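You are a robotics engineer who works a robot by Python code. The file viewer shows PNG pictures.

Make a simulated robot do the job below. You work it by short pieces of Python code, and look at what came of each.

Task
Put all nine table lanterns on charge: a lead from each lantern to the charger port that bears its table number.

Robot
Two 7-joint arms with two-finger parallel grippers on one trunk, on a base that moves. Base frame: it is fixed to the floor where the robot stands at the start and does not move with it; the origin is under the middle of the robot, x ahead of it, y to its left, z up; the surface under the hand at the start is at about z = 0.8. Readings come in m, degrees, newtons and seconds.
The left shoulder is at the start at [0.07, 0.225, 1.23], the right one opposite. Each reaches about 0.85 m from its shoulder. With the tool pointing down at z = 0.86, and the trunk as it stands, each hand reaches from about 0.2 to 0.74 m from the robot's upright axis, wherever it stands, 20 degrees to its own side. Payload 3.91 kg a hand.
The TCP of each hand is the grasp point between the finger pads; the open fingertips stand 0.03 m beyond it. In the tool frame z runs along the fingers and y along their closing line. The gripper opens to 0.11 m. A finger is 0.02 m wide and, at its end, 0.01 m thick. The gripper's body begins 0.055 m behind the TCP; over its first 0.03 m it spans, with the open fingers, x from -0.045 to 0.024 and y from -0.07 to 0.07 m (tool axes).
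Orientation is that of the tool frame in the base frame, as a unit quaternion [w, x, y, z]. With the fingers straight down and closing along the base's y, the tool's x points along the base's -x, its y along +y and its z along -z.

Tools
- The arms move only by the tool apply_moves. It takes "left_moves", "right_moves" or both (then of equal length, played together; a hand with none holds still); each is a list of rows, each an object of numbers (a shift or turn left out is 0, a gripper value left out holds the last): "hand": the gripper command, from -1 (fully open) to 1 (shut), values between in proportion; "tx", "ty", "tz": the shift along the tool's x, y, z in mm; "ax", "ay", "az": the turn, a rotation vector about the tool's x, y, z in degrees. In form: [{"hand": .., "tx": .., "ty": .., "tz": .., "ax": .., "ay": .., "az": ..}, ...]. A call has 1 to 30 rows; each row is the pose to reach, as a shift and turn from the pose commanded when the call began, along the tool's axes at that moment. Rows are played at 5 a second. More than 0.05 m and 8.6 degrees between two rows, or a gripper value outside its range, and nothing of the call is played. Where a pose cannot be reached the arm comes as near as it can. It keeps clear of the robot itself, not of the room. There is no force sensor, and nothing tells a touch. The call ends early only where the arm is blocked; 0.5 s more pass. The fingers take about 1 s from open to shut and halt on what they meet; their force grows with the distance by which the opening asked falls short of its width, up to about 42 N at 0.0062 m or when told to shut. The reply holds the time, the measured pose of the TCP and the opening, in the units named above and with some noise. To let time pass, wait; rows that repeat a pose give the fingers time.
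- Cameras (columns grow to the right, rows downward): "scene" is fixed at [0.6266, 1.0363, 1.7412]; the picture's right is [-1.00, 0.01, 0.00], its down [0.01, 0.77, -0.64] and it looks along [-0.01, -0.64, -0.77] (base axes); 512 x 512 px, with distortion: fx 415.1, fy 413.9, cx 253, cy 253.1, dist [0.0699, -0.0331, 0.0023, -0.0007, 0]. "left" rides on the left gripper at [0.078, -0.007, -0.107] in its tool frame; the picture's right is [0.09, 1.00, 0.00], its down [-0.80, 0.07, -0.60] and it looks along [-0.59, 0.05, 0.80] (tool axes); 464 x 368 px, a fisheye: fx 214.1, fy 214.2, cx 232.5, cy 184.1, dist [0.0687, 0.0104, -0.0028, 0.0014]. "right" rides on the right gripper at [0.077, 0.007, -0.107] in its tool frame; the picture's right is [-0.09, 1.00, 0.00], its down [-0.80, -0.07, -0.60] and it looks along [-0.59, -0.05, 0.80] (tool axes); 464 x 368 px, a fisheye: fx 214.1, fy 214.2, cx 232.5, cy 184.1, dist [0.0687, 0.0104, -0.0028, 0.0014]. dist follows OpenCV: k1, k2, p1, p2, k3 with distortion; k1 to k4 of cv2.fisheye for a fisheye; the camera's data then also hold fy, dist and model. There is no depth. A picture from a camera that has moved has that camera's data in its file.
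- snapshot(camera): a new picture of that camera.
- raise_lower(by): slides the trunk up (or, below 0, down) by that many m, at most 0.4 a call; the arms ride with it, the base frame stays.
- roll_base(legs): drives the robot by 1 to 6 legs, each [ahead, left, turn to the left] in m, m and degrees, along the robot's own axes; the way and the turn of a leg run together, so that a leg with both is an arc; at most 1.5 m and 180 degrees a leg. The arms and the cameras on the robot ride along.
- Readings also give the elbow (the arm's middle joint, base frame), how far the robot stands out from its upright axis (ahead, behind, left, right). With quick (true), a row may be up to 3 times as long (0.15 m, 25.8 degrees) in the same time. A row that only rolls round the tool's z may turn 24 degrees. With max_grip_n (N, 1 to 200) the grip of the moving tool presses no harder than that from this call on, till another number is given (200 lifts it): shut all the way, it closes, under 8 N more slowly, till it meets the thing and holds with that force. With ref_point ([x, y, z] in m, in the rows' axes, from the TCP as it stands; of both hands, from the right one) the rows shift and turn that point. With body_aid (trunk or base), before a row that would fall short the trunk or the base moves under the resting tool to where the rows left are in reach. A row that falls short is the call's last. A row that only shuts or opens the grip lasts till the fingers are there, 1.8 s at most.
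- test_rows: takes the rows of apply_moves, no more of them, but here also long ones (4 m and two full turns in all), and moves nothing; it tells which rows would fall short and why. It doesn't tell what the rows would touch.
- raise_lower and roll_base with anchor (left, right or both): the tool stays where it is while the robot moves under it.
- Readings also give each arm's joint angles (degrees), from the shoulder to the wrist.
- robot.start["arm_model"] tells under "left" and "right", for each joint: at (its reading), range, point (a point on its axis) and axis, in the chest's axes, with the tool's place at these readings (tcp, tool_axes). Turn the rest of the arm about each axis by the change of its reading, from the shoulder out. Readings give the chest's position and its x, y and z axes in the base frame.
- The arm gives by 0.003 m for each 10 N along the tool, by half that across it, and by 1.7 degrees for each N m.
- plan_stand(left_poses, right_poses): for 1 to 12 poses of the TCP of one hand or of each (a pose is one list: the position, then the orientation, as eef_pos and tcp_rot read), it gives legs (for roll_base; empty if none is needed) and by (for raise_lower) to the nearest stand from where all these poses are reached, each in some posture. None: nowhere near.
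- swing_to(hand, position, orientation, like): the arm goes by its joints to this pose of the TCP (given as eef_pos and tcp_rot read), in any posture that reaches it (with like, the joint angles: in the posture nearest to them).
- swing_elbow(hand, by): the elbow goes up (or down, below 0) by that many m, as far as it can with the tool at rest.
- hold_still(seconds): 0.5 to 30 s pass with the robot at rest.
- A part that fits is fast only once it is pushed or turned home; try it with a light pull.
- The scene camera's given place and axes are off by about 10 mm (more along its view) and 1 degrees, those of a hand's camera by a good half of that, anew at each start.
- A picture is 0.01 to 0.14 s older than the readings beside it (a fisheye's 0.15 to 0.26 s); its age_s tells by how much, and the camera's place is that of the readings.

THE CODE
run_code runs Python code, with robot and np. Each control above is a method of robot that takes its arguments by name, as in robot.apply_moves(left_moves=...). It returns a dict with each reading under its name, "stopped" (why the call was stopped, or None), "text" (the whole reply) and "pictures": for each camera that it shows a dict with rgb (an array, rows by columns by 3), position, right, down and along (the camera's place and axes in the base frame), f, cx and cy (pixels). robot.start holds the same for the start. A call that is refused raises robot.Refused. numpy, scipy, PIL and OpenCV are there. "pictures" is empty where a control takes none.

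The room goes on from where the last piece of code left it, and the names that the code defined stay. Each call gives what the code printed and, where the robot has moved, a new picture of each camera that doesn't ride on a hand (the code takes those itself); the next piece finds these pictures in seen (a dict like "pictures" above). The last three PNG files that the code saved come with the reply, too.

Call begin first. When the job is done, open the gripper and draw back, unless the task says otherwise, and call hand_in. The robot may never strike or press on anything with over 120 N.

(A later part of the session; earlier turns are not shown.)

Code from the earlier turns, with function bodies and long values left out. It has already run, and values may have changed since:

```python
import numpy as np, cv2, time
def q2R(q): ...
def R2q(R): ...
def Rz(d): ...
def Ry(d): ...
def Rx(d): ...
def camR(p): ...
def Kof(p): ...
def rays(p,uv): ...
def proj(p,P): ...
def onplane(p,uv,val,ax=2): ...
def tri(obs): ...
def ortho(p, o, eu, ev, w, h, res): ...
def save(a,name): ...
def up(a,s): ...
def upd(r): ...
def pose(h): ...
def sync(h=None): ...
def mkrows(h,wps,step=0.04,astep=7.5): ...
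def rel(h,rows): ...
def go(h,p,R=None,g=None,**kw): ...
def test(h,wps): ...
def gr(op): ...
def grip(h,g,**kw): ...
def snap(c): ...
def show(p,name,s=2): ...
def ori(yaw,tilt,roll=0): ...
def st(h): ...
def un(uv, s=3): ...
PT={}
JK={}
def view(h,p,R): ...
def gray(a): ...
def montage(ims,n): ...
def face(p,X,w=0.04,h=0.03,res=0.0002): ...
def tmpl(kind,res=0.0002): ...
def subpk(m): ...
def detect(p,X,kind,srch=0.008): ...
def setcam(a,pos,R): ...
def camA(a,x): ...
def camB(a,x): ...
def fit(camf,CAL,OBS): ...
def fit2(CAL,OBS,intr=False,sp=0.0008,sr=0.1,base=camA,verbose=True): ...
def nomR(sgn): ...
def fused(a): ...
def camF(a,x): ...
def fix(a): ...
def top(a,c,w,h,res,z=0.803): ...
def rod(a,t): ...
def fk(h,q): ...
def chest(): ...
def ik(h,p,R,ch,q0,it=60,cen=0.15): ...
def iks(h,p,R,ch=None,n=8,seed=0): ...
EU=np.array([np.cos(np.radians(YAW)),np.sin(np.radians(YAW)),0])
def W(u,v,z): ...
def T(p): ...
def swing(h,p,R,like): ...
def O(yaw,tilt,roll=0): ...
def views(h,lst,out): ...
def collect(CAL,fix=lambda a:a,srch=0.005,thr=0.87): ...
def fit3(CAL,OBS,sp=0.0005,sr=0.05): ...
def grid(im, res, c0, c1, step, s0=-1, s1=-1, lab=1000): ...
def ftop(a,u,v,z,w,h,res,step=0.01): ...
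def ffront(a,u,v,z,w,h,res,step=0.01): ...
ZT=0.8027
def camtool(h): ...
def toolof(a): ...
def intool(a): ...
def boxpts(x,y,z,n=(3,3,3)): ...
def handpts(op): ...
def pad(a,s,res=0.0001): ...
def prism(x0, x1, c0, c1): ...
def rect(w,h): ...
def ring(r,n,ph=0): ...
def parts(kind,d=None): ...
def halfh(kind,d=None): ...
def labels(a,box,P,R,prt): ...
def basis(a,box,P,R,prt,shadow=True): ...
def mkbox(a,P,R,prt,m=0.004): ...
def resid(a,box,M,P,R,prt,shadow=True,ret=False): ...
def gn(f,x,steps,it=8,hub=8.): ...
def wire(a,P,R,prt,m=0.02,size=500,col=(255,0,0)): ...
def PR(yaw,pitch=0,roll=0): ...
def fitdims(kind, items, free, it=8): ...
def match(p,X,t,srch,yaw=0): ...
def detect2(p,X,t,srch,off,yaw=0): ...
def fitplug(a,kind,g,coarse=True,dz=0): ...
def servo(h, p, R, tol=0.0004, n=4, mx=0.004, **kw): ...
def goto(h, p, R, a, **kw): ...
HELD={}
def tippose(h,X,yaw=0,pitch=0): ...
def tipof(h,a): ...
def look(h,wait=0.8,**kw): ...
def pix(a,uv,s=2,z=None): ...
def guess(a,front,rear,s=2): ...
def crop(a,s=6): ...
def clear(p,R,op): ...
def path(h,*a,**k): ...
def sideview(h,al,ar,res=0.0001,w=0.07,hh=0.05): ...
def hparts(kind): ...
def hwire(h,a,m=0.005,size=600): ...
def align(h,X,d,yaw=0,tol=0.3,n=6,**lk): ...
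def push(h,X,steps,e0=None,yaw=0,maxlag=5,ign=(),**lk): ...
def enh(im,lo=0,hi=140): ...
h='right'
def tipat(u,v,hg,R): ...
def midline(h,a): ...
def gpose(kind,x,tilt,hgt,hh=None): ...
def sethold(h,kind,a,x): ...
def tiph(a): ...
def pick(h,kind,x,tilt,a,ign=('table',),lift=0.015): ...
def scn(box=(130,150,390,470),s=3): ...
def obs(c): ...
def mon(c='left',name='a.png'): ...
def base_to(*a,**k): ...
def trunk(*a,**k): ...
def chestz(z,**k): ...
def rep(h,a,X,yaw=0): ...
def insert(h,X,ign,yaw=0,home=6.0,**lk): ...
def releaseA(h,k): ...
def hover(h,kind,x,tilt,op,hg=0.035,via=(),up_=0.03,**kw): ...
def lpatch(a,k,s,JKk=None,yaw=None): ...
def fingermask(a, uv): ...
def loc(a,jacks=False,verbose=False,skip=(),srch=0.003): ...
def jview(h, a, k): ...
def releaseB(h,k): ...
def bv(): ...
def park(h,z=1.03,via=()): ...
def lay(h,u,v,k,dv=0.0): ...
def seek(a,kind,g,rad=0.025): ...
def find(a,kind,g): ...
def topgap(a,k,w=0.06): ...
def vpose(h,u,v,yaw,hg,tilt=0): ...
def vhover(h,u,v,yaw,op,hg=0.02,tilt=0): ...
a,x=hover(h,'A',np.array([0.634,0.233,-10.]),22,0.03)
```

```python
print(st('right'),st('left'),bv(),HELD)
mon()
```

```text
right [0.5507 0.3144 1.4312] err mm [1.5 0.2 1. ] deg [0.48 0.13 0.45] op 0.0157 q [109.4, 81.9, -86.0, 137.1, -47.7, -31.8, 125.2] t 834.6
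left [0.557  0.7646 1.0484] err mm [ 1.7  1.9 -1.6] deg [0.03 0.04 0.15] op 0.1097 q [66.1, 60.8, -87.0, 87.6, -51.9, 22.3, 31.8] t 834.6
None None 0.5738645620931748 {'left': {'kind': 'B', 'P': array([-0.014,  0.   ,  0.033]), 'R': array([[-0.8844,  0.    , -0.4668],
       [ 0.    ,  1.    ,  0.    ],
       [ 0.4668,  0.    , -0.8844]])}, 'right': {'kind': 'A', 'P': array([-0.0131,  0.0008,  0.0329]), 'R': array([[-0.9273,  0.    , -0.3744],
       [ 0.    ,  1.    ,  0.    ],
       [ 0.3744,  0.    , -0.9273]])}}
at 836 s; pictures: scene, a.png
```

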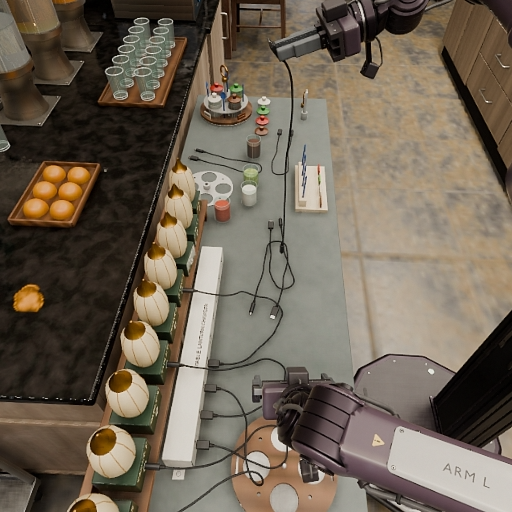

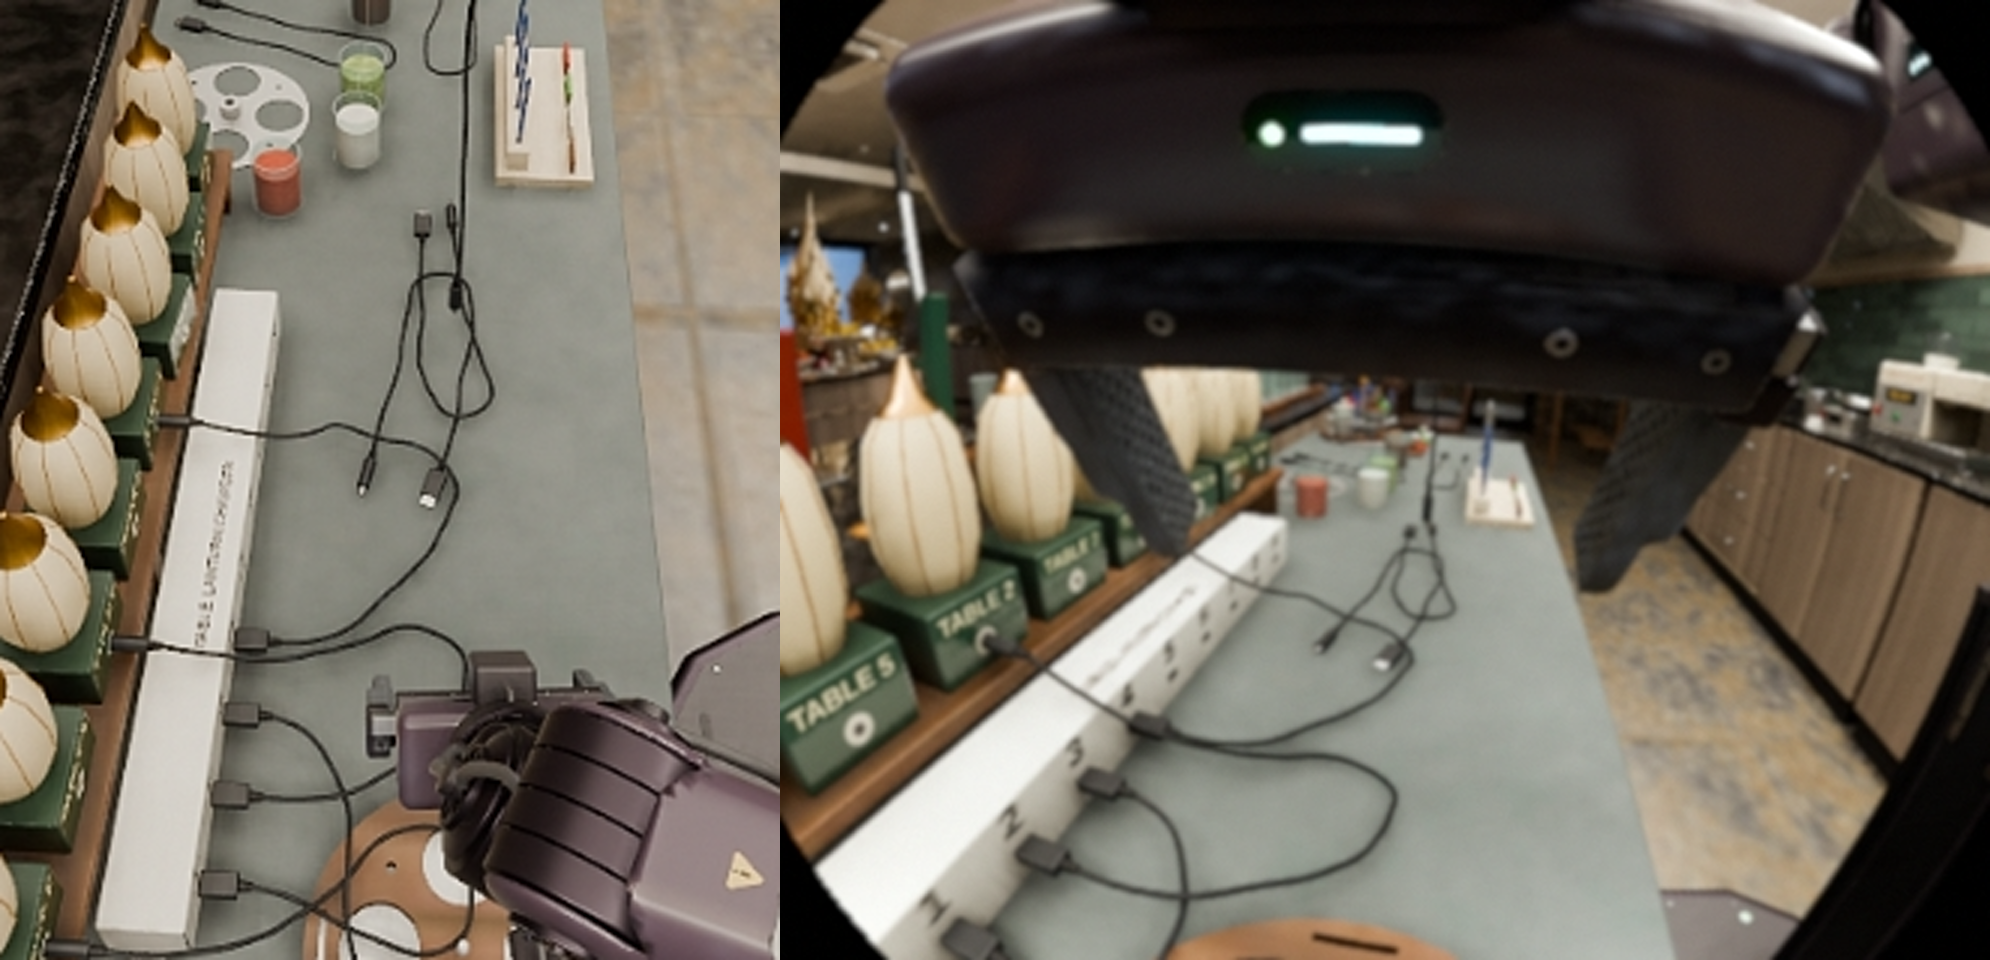

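```python
h='right'
path('left',[(W(0.54,0.90,1.15),O(-60,30)),(W(0.52,0.92,1.22),O(-70,20))])
base_to(0,0.74); print(bv())
path(h,[tippose(h,W(0.52,0.65,1.43),10,50)],step=0.01); upd(robot.hold_still(seconds=2)); st(h); st('left')
mon()
```

```text
base [-0.0003  0.7428] -0.15
0.7427365505304214
right [0.5231 0.6067 1.4219] err mm [-1.4  0.1  0.3] deg [0.3  0.01 0.08] op 0.0157 q [115.0, 46.4, -87.3, 140.8, -82.2, -45.0, 173.2] t 846.7
left [0.5964 1.0463 1.2193] err mm [ 0.2  1.  -0.6] deg [0. 0. 0.] op 0.1097 q [86.4, 67.7, -79.9, 88.2, -83.1, 13.6, 42.0] t 846.7
at 848 s; pictures: scene, a.png
```

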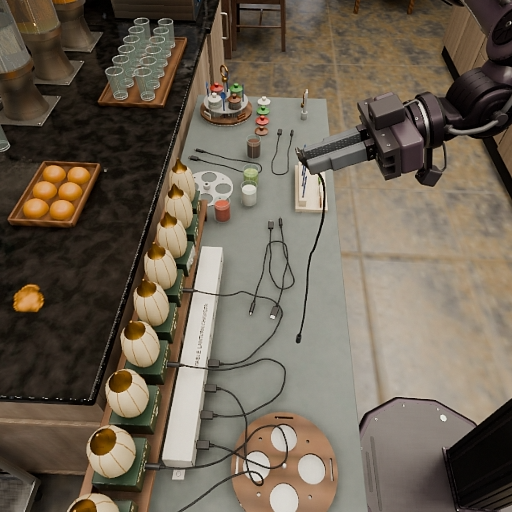

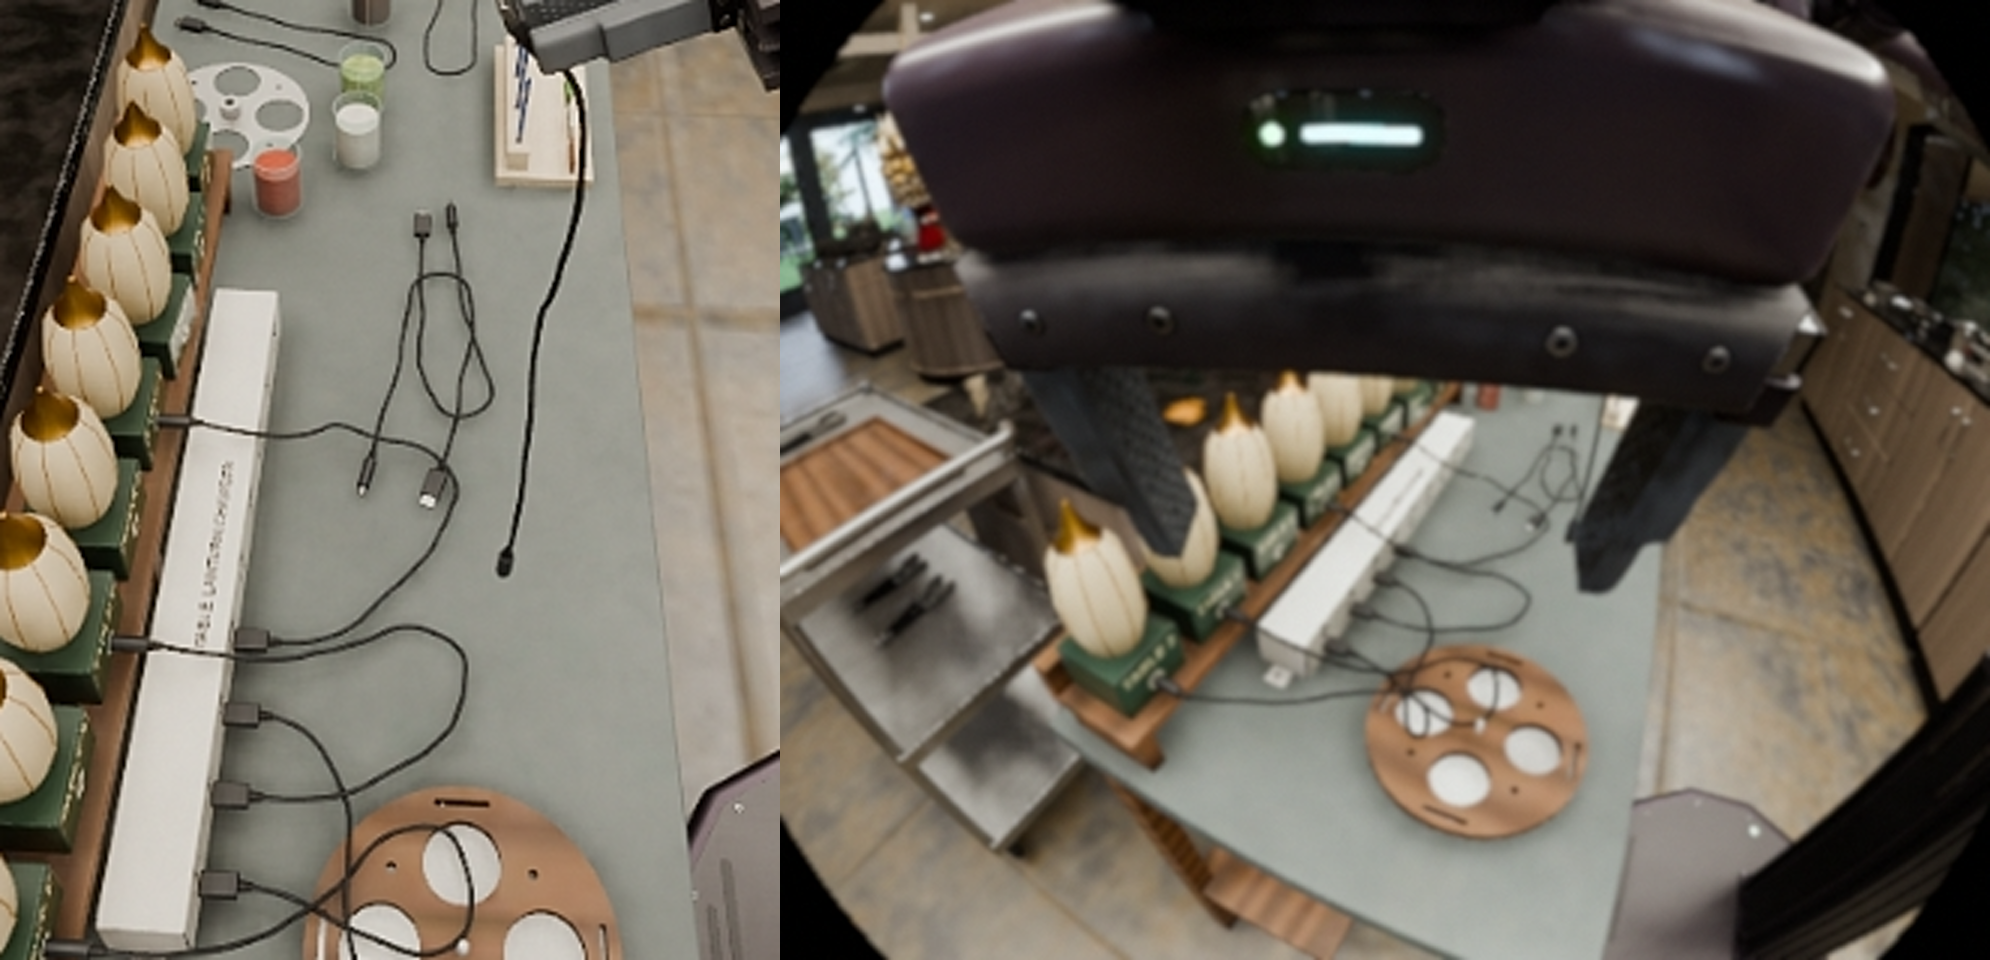

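```python
path(h,[tippose(h,W(0.52,0.65,1.40),10,50)],step=0.01); upd(robot.hold_still(seconds=1.5))
path(h,[tippose(h,W(0.52,0.65,1.362),10,50),tippose(h,W(0.49,0.60,1.33),10,48),tippose(h,W(0.475,0.57,1.26),10,40),tippose(h,W(0.475,0.55,1.17),8,30)],step=0.012)
chestz(1.33); st(h); mon()
```

```text
Traceback (most recent call last):
  File "code81", line 2, in <module>
    path(h,[tippose(h,W(0.52,0.65,1.362),10,50),tippose(h,W(0.49,0.60,1.33),10,48),tippose(h,W(0.475,0.57,1.26),10,40),tippose(h,W(0.475,0.55,1.17),8,30)],step=0.012)
    ~~~~^^^^^^^^^^^^^^^^^^^^^^^^^^^^^^^^^^^^^^^^^^^^^^^^^^^^^^^^^^^^^^^^^^^^^^^^^^^^^^^^^^^^^^^^^^^^^^^^^^^^^^^^^^^^^^^^^^^^^^^^^^^^^^^^^^^^^^^^^^^^^^^^^^^^^^^^^^^^^^
  File "code34", line 10, in path
    def path(h,*a,**k): CUR['h']=h; return _path0(h,*a,**k)
                                           ~~~~~~^^^^^^^^^^
RuntimeError: right hand would fall short: row 7, 8, 9, 10, 11, 12, 13, 14, 15, 16, 17, 18, 19, 20, 21, 22, 23, 24, 25 (row 7: joint 4 at its end (1 is at the shoulder); short by 0.01 m and 0.0 degrees; another posture of the arm reaches the last pose; with body_aid the robot looks for a place from which the rows are in reach)
at 852 s; pictures: scene
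```

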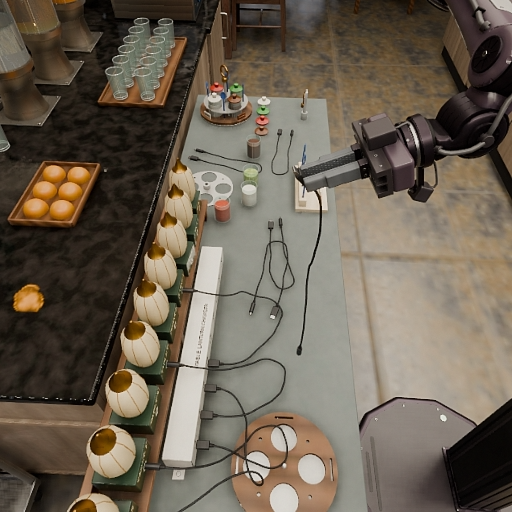

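```python
path(h,[tippose(h,W(0.57,0.65,1.43),10,50)],step=0.01)
base_to(-0.09,0.74)
path(h,[tippose(h,W(0.52,0.65,1.43),10,50),tippose(h,W(0.52,0.65,1.40),10,50)],step=0.01); upd(robot.hold_still(seconds=2))
path(h,[tippose(h,W(0.52,0.65,1.362),10,50),tippose(h,W(0.49,0.60,1.33),10,48),tippose(h,W(0.475,0.57,1.26),10,40),tippose(h,W(0.475,0.55,1.17),8,30)],step=0.012)
chestz(1.33); st(h); mon()
```

```text
base [-0.0933  0.7391] 0.25
chest z 1.3259 [-0.824, 0.116]
right [0.4702 0.5112 1.0614] err mm [0. 0. 0.] deg [0. 0. 0.] op 0.0157 q [96.2, 66.8, -119.5, 126.7, -21.6, -45.1, 114.0] t 869.6
at 870 s; pictures: scene, a.png
```

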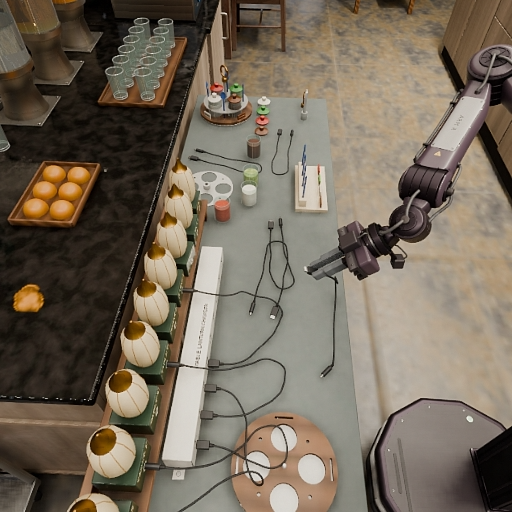

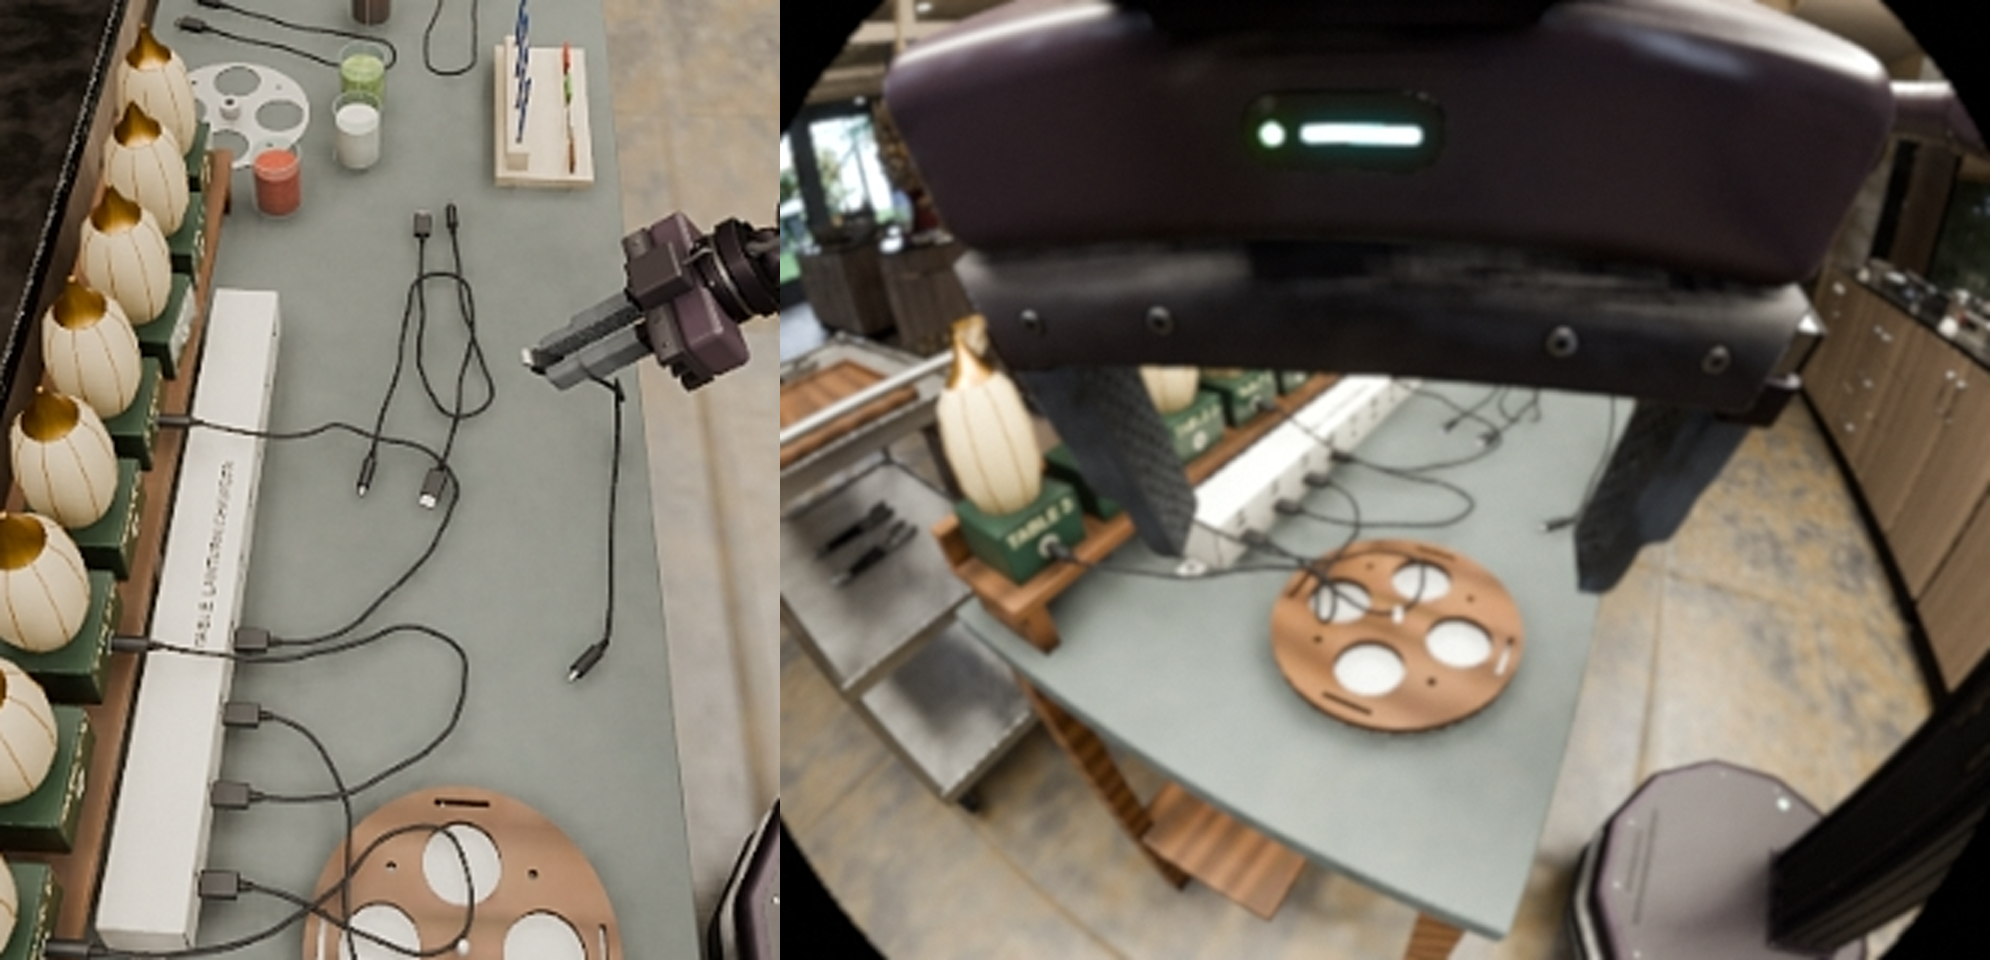

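```python
path(h,[tippose(h,W(0.47,0.55,1.08),5,18)],step=0.012)
base_to(0,0.74); chestz(1.23)
path(h,[tippose(h,W(0.60,0.58,0.92),0,5),tippose(h,W(0.64,0.6076,0.89),0,0)],step=0.015); st(h)
k=5; v=T(PT[k])[1]
path(h,[tippose(h,W(0.668,v,0.87)),tippose(h,PT[k]-EU*0.014)],step=0.012)
a=look(h,verbose=True); rep(h,a,PT[k]); st(h)
save(np.hstack([hwire(h,a,0.01,736),up(a['rgb'][::-1,::-1],2)]),'b.png'); save(scn(),'a.png')
```

```text
base [-0.0005  0.7408] -0.45
chest z 1.2327 [-0.727, 0.213]
right [0.6509 0.5607 0.9151] err mm [ 2.  -1.6 -0.5] deg [-0.16 -0.04  0.05] op 0.0157 q [93.4, 29.2, -107.6, 84.6, -61.5, -14.0, 144.2] t 883.7
loc {'d2': 0.06, 'd3': 0.05, 'd4': 0.1, 'p6': 0.02, 'd6': 0.11, 'p7': 0.14, 'd8': 0.17} [ 0.37  0.15 -0.08]
tip [-10.7   -0.86  -1.12] rot [-0.1 -0.1  0.1] op 0.0157 n 7
right [0.6838 0.5597 0.8469] err mm [ 2.9 -0.4 -1.4] deg [-0.16 -0.04  0.05] op 0.0157 q [85.8, 22.4, -110.9, 69.5, -52.6, -12.7, 137.1] t 886.7
at 887 s; pictures: scene, b.png, a.png
```

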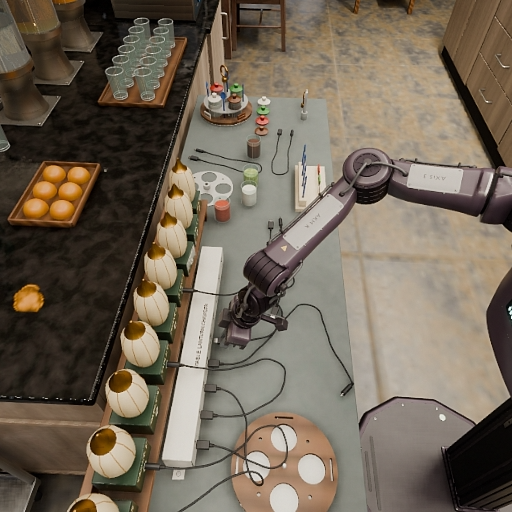

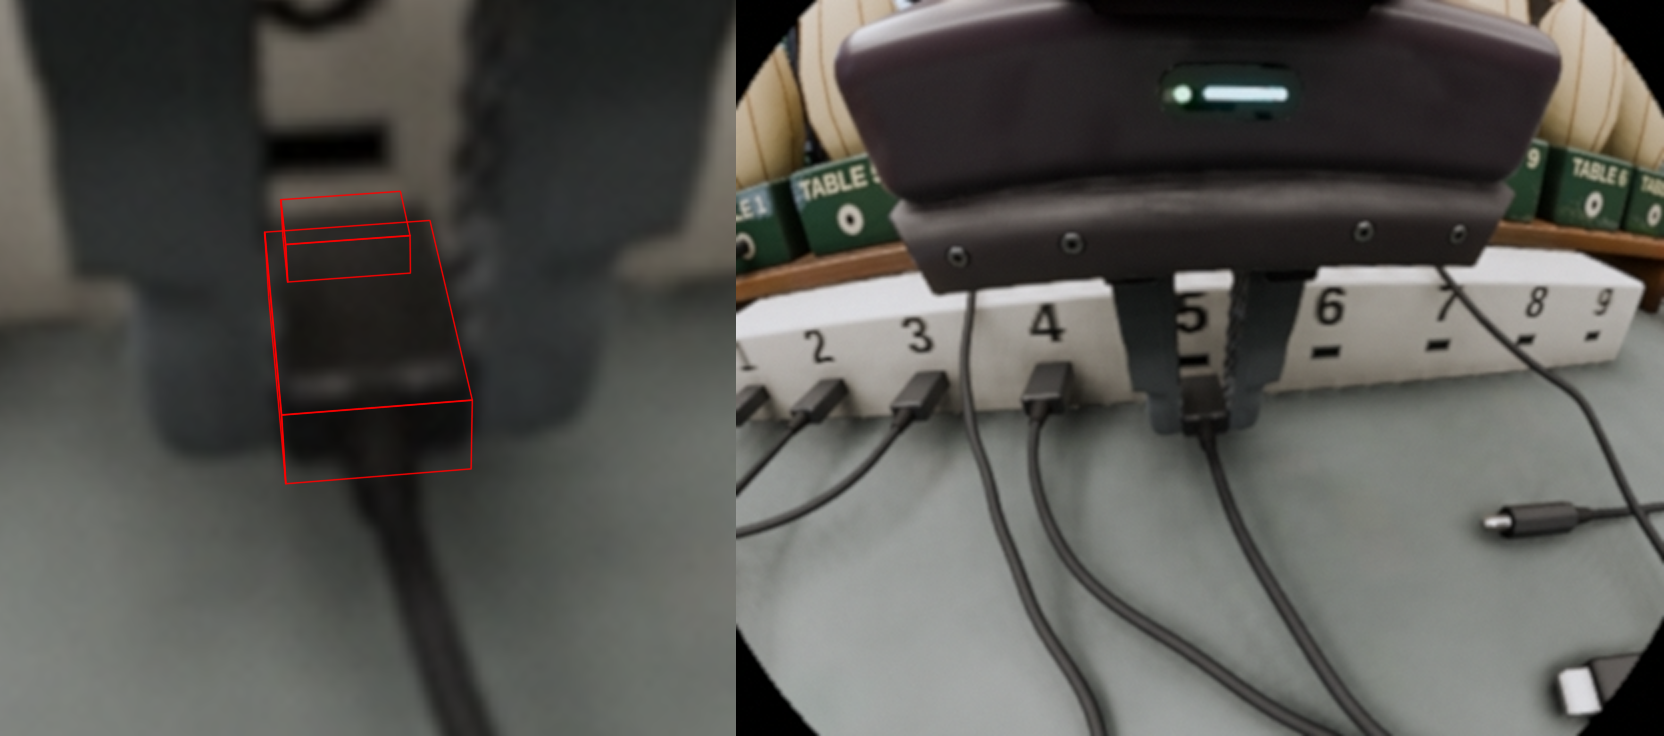

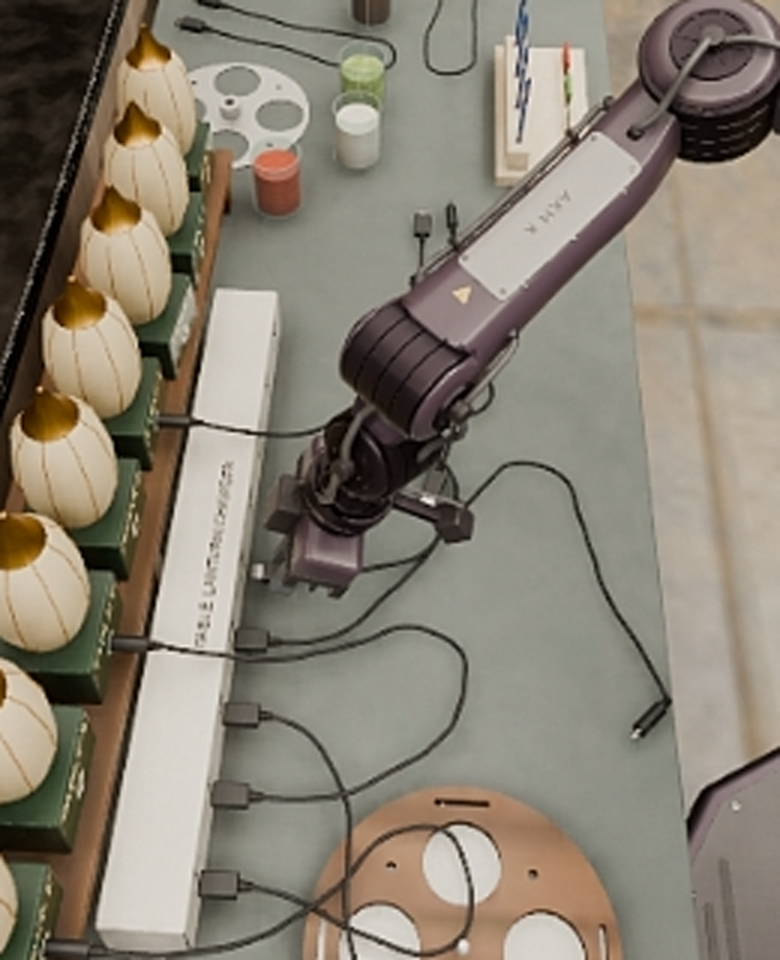

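```python
ok=insert(h,PT[k],('charger',),home=5)
if ok: releaseA(h,k)
save(scn(),'a.png')
```

```text
tip [-10.73  -0.85  -1.16] rot [-0.1 -0.1  0.1] op 0.0157 n 7
tip [-4.61  0.35  1.08] rot [-0.1 -0.   0.1] op 0.0157 n 7
tip [-4.44  0.31  0.34] rot [-0.1 -0.2  0.1] op 0.0157 n 7
tip [-2.41  0.21  0.35] rot [-0.2  0.1  0. ] op 0.0157 n 7    lag 0.97
tip [-1.34  0.35  0.35] rot [-0.2  0.2  0. ] op 0.0157 n 7    lag 2.4
tip [-0.01  0.44  0.32] rot [-0.2  0.3  0. ] op 0.0157 n 7    lag 3.57
tip [0.81 0.4  0.34] rot [-0.2  0.5  0.1] op 0.0157 n 7    lag 5.25
tip [4.06 0.44 0.3 ] rot [-0.2  0.3  0. ] op 0.0157 n 7    lag 3.6
tip [5.05 0.49 0.31] rot [-0.3  0.3 -0. ] op 0.0157 n 7    lag 4.21
tip [5.09 0.45 0.28] rot [-0.3  0.5  0.1] op 0.0157 n 7    lag 5.77
tip [5.09 0.44 0.27] rot [-0.3  0.7  0.2] op 0.0157 n 7    lag 7.37
tip [5.11 0.45 0.3 ] rot [-0.2 -0.1  0. ] op 0.0157 n 7    lag 0.28
tip [5.08 0.44 0.33] rot [-0.1 -0.3  0. ] op 0.0157 n 7    lag -1.29
tip [5.08 0.42 0.31] rot [-0.1 -0.1  0.1] op 0.0157 n 7    lag 0.51
home depth 5.09 gave on pull 0.01 now [5.08 0.42 0.31]
at 906 s; pictures: scene, c.png, a.png
```

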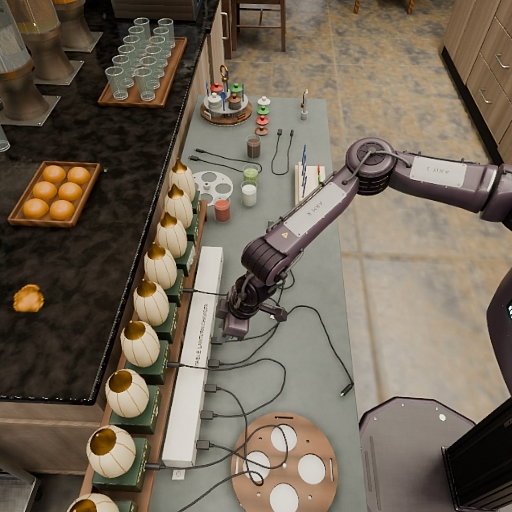

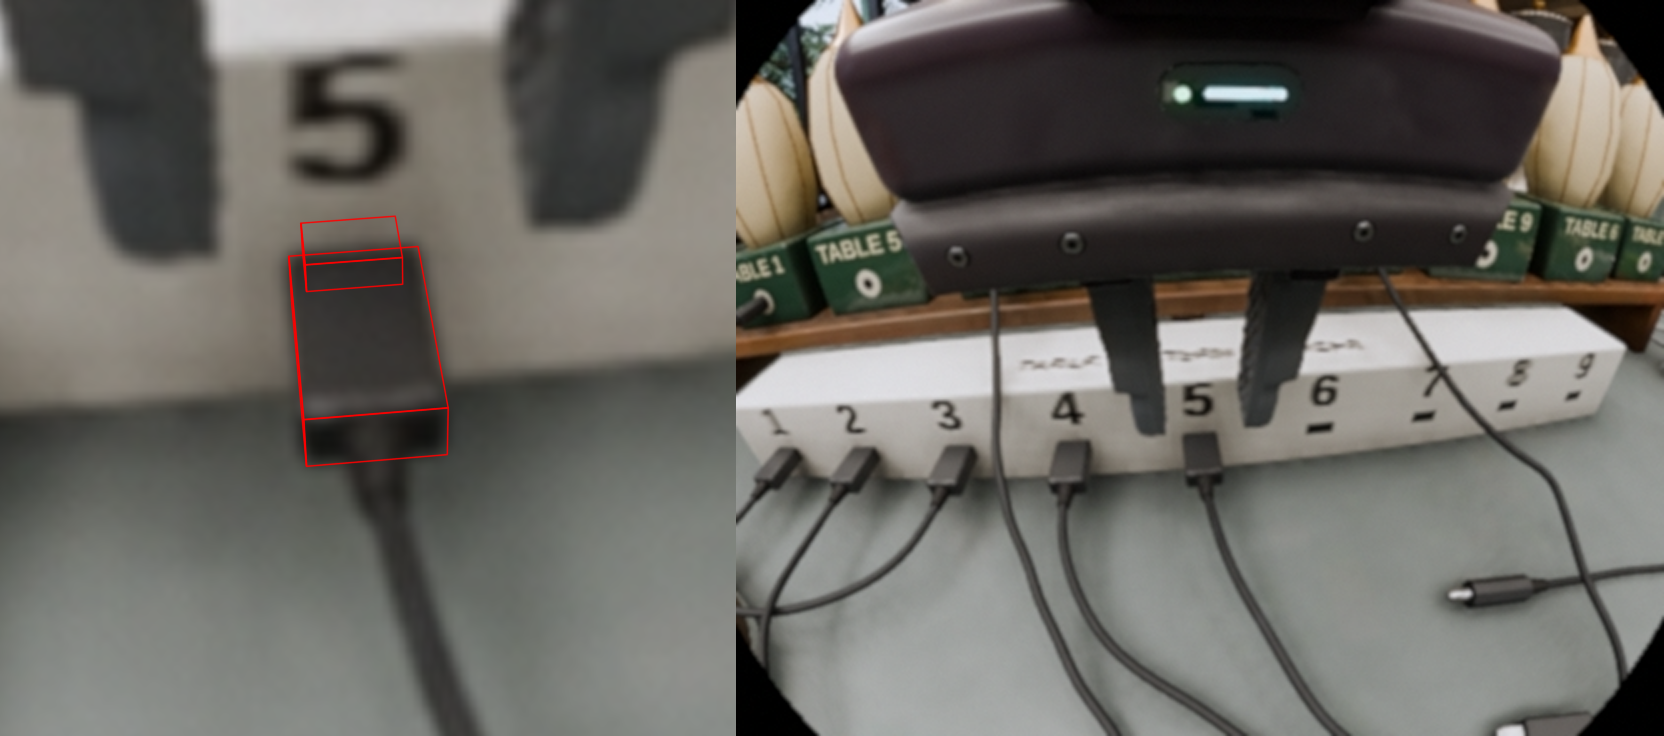

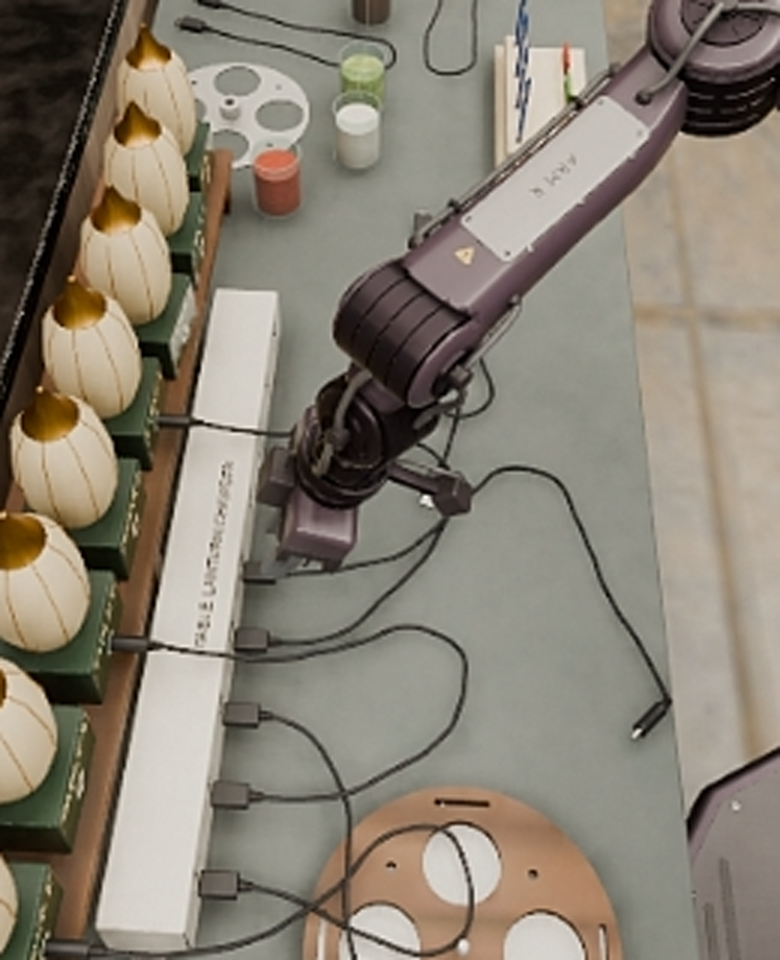

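```python
path(h,[(W(0.60,0.58,0.97),O(10,22)),(W(0.48,0.54,0.98),O(35,25))])
park('left',1.05)
base_to(-0.03,0.93)
path(h,[(W(0.39,0.72,0.93),O(45,28))]); a=look(h,verbose=True); st(h)
save(np.hstack([ftop(a,0.38,0.72,ZT+0.004,0.2,0.2,0.2/736),up(a['rgb'][::-1,::-1],2)]),'b.png')
```

```text
base [-0.0281  0.9289] 0.35
loc {'d3': 0.06, 'p6': 0.06, 'd6': 0.09} [0.1  0.87 0.15]
right [0.4393 0.6903 0.9303] err mm [-0.6 -0.4  0.3] deg [ 0.2   0.18 -0.35] op 0.027 q [97.0, 78.5, -113.6, 129.5, -47.5, -10.7, 90.0] t 916.3
at 916 s; pictures: scene, b.png
```

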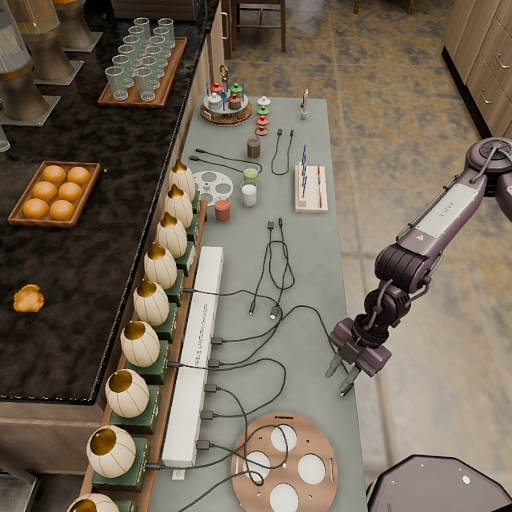

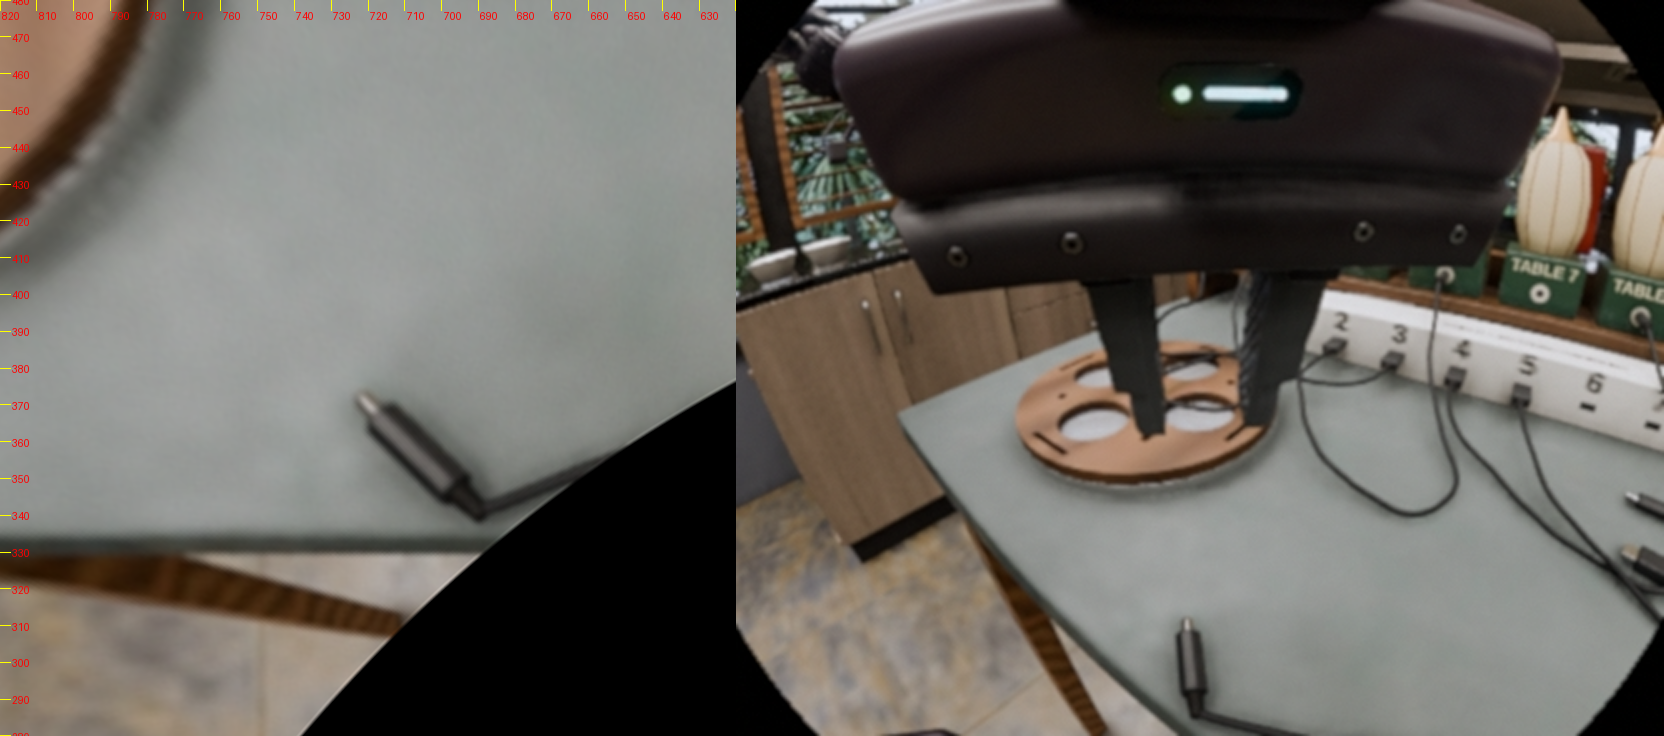

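```python
g=guess(a,(451,633),(458,690)); print(g)
a,x=hover(h,'B',g,28,0.024)
```

```text
[ 0.3664  0.7165 46.784 ]
right [0.3961 0.6683 0.8656] err mm [ 0.  -0.9 -1. ] deg [ 0.09  0.08 -0.04] op 0.0237 q [87.1, 85.3, -119.5, 128.9, -35.2, -14.1, 74.3] t 918.9
seek [ 0.3671  0.7174 58.784 ] 0.7 fit [ 0.366   0.7151 46.4195] 10.8
at 920 s; pictures: scene, b.png
```

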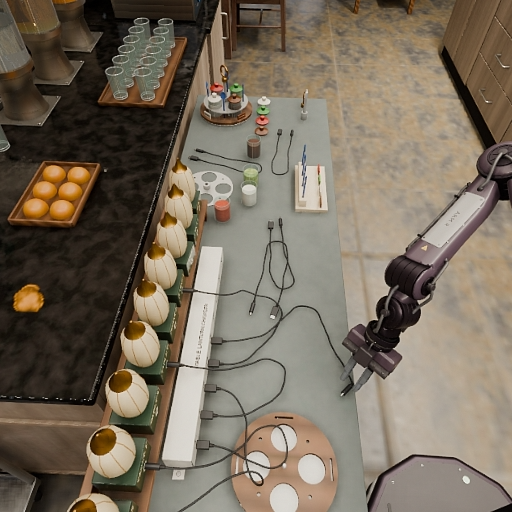

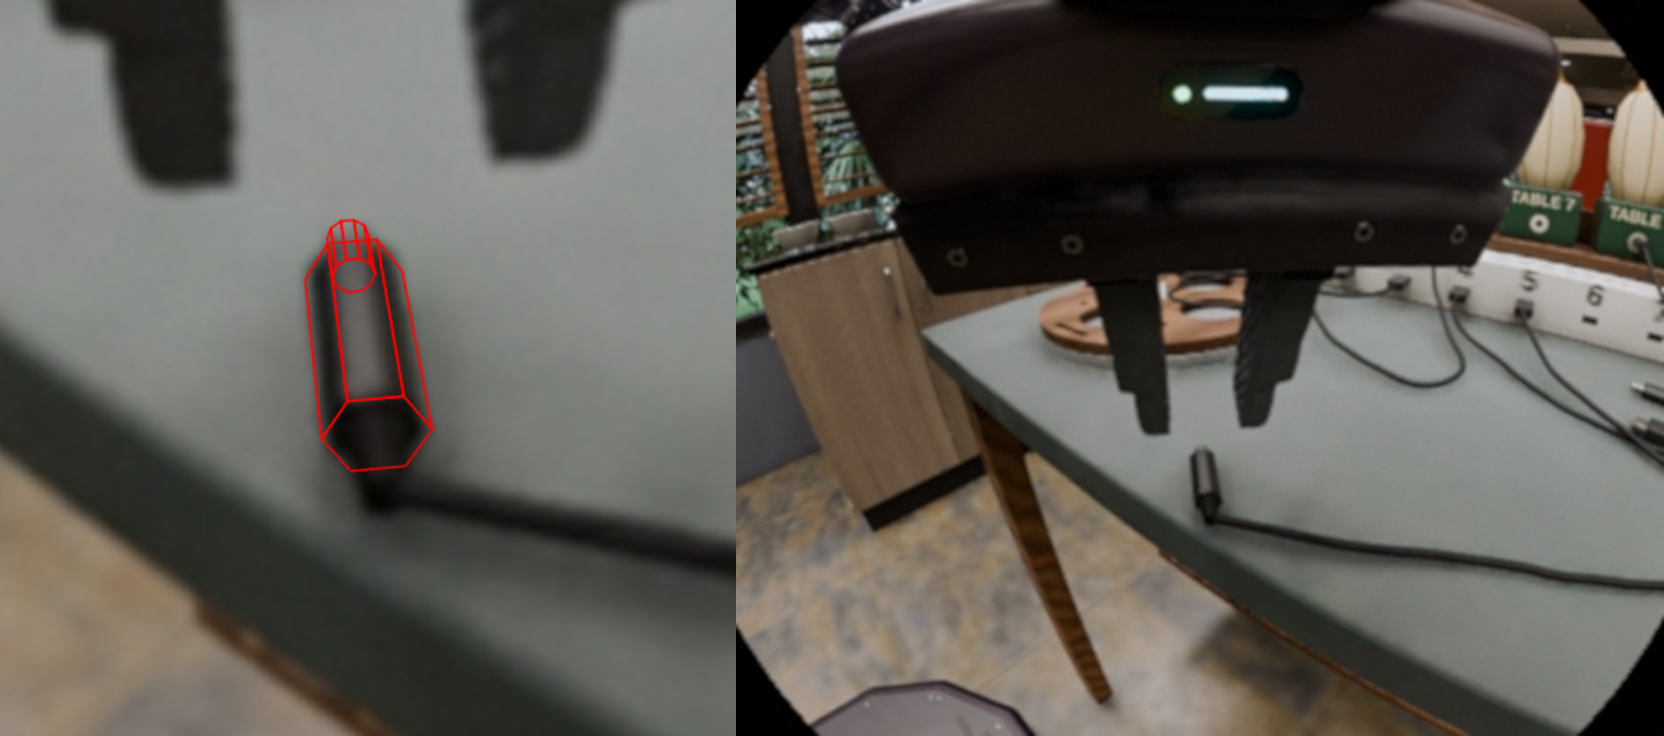

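```python
pick(h,'B',x,28,a)
```

```text
x [ 0.366   0.7151 46.4195] x1 [ 0.3649  0.714  44.8449] 9.251742035090373
tip height -0.45 n 1
x0 [ 0.365   0.7139 45.6072] 9.431694628372052
op 0.01
held [-13.3986   0.85    33.6362] tilt 27.92622127430735
op 0.0108
at 926 s; pictures: scene, a.png
```

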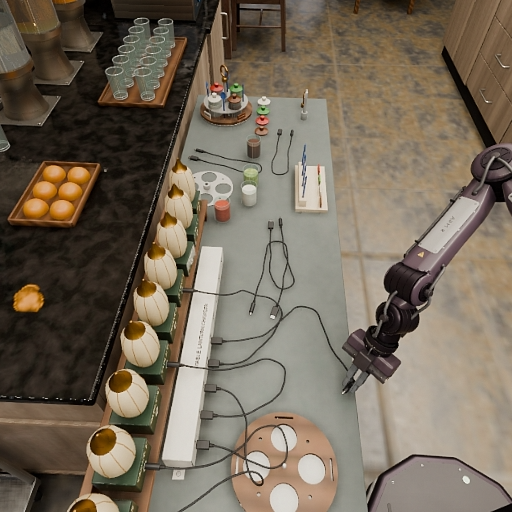

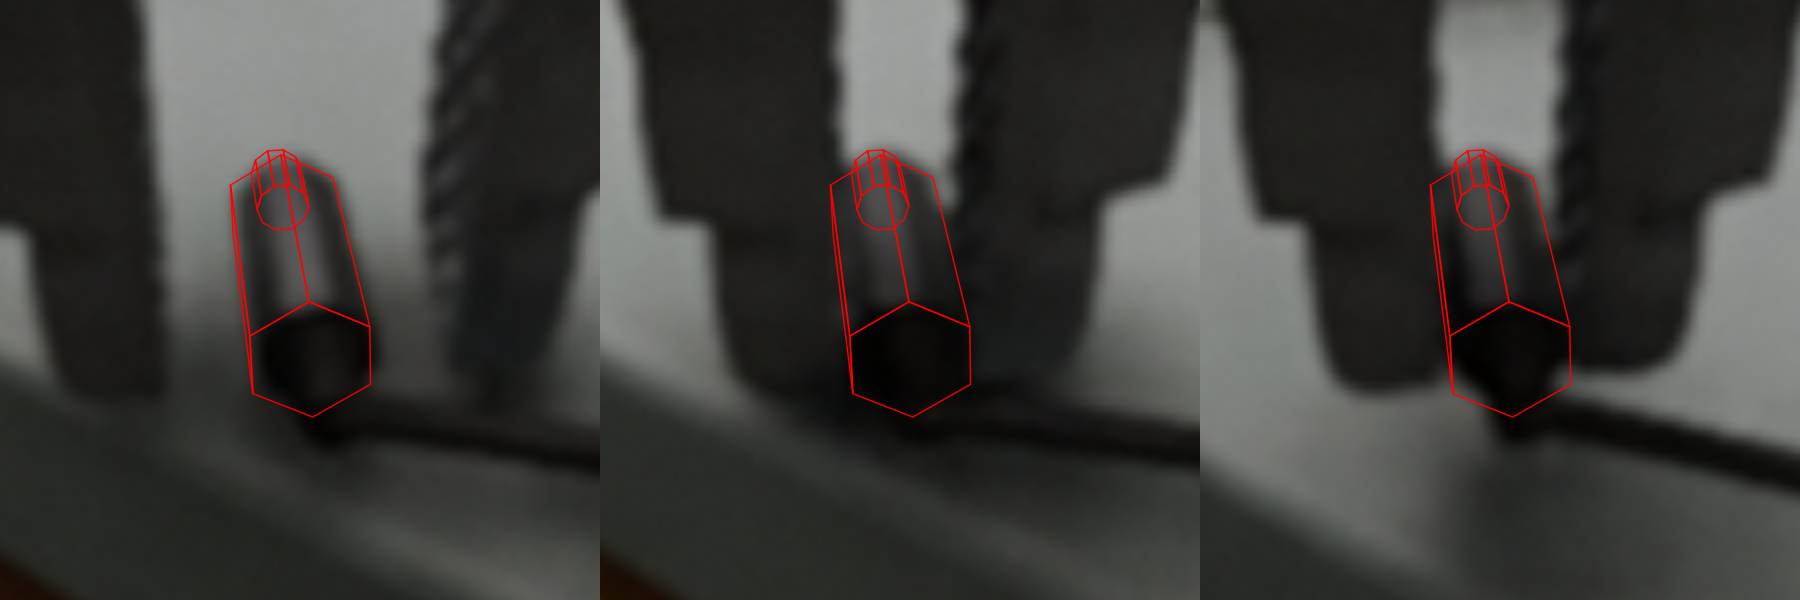

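```python
k=5
path(h,[tippose(h,W(0.40,0.75,0.90),40,0),tippose(h,W(0.49,0.85,0.96),15,0)],step=0.015)
base_to(0.0,0.93)
path(h,[tippose(h,W(0.62,0.84,0.95),0,0),tippose(h,W(0.70,0.8075,0.91),0,0),tippose(h,JK[k]-EU*0.025)],step=0.015); st(h)
a=look(h,jacks=(7,9),verbose=True); rep(h,a,JK[k]); jview(h,a,k); save(scn(),'a.png')
```

```text
base [0.004  0.9287] 0.05
right [0.7621 0.7537 0.9134] err mm [ 1.4 -1.1 -0.9] deg [-0.11  0.14  0.24] op 0.0108 q [89.4, 18.0, -107.0, 58.8, -54.1, -10.6, 131.6] t 936.8
loc {'d1': 0.05, 'j7': 0.15, 't7l': 0.17, 't7r': 0.11} [-0.65  0.12  0.94]
tip [-23.42  -1.62   0.52] rot [-0.   0.1  0.2] op 0.0108 n 4
at 938 s; pictures: scene, b.png, a.png
```

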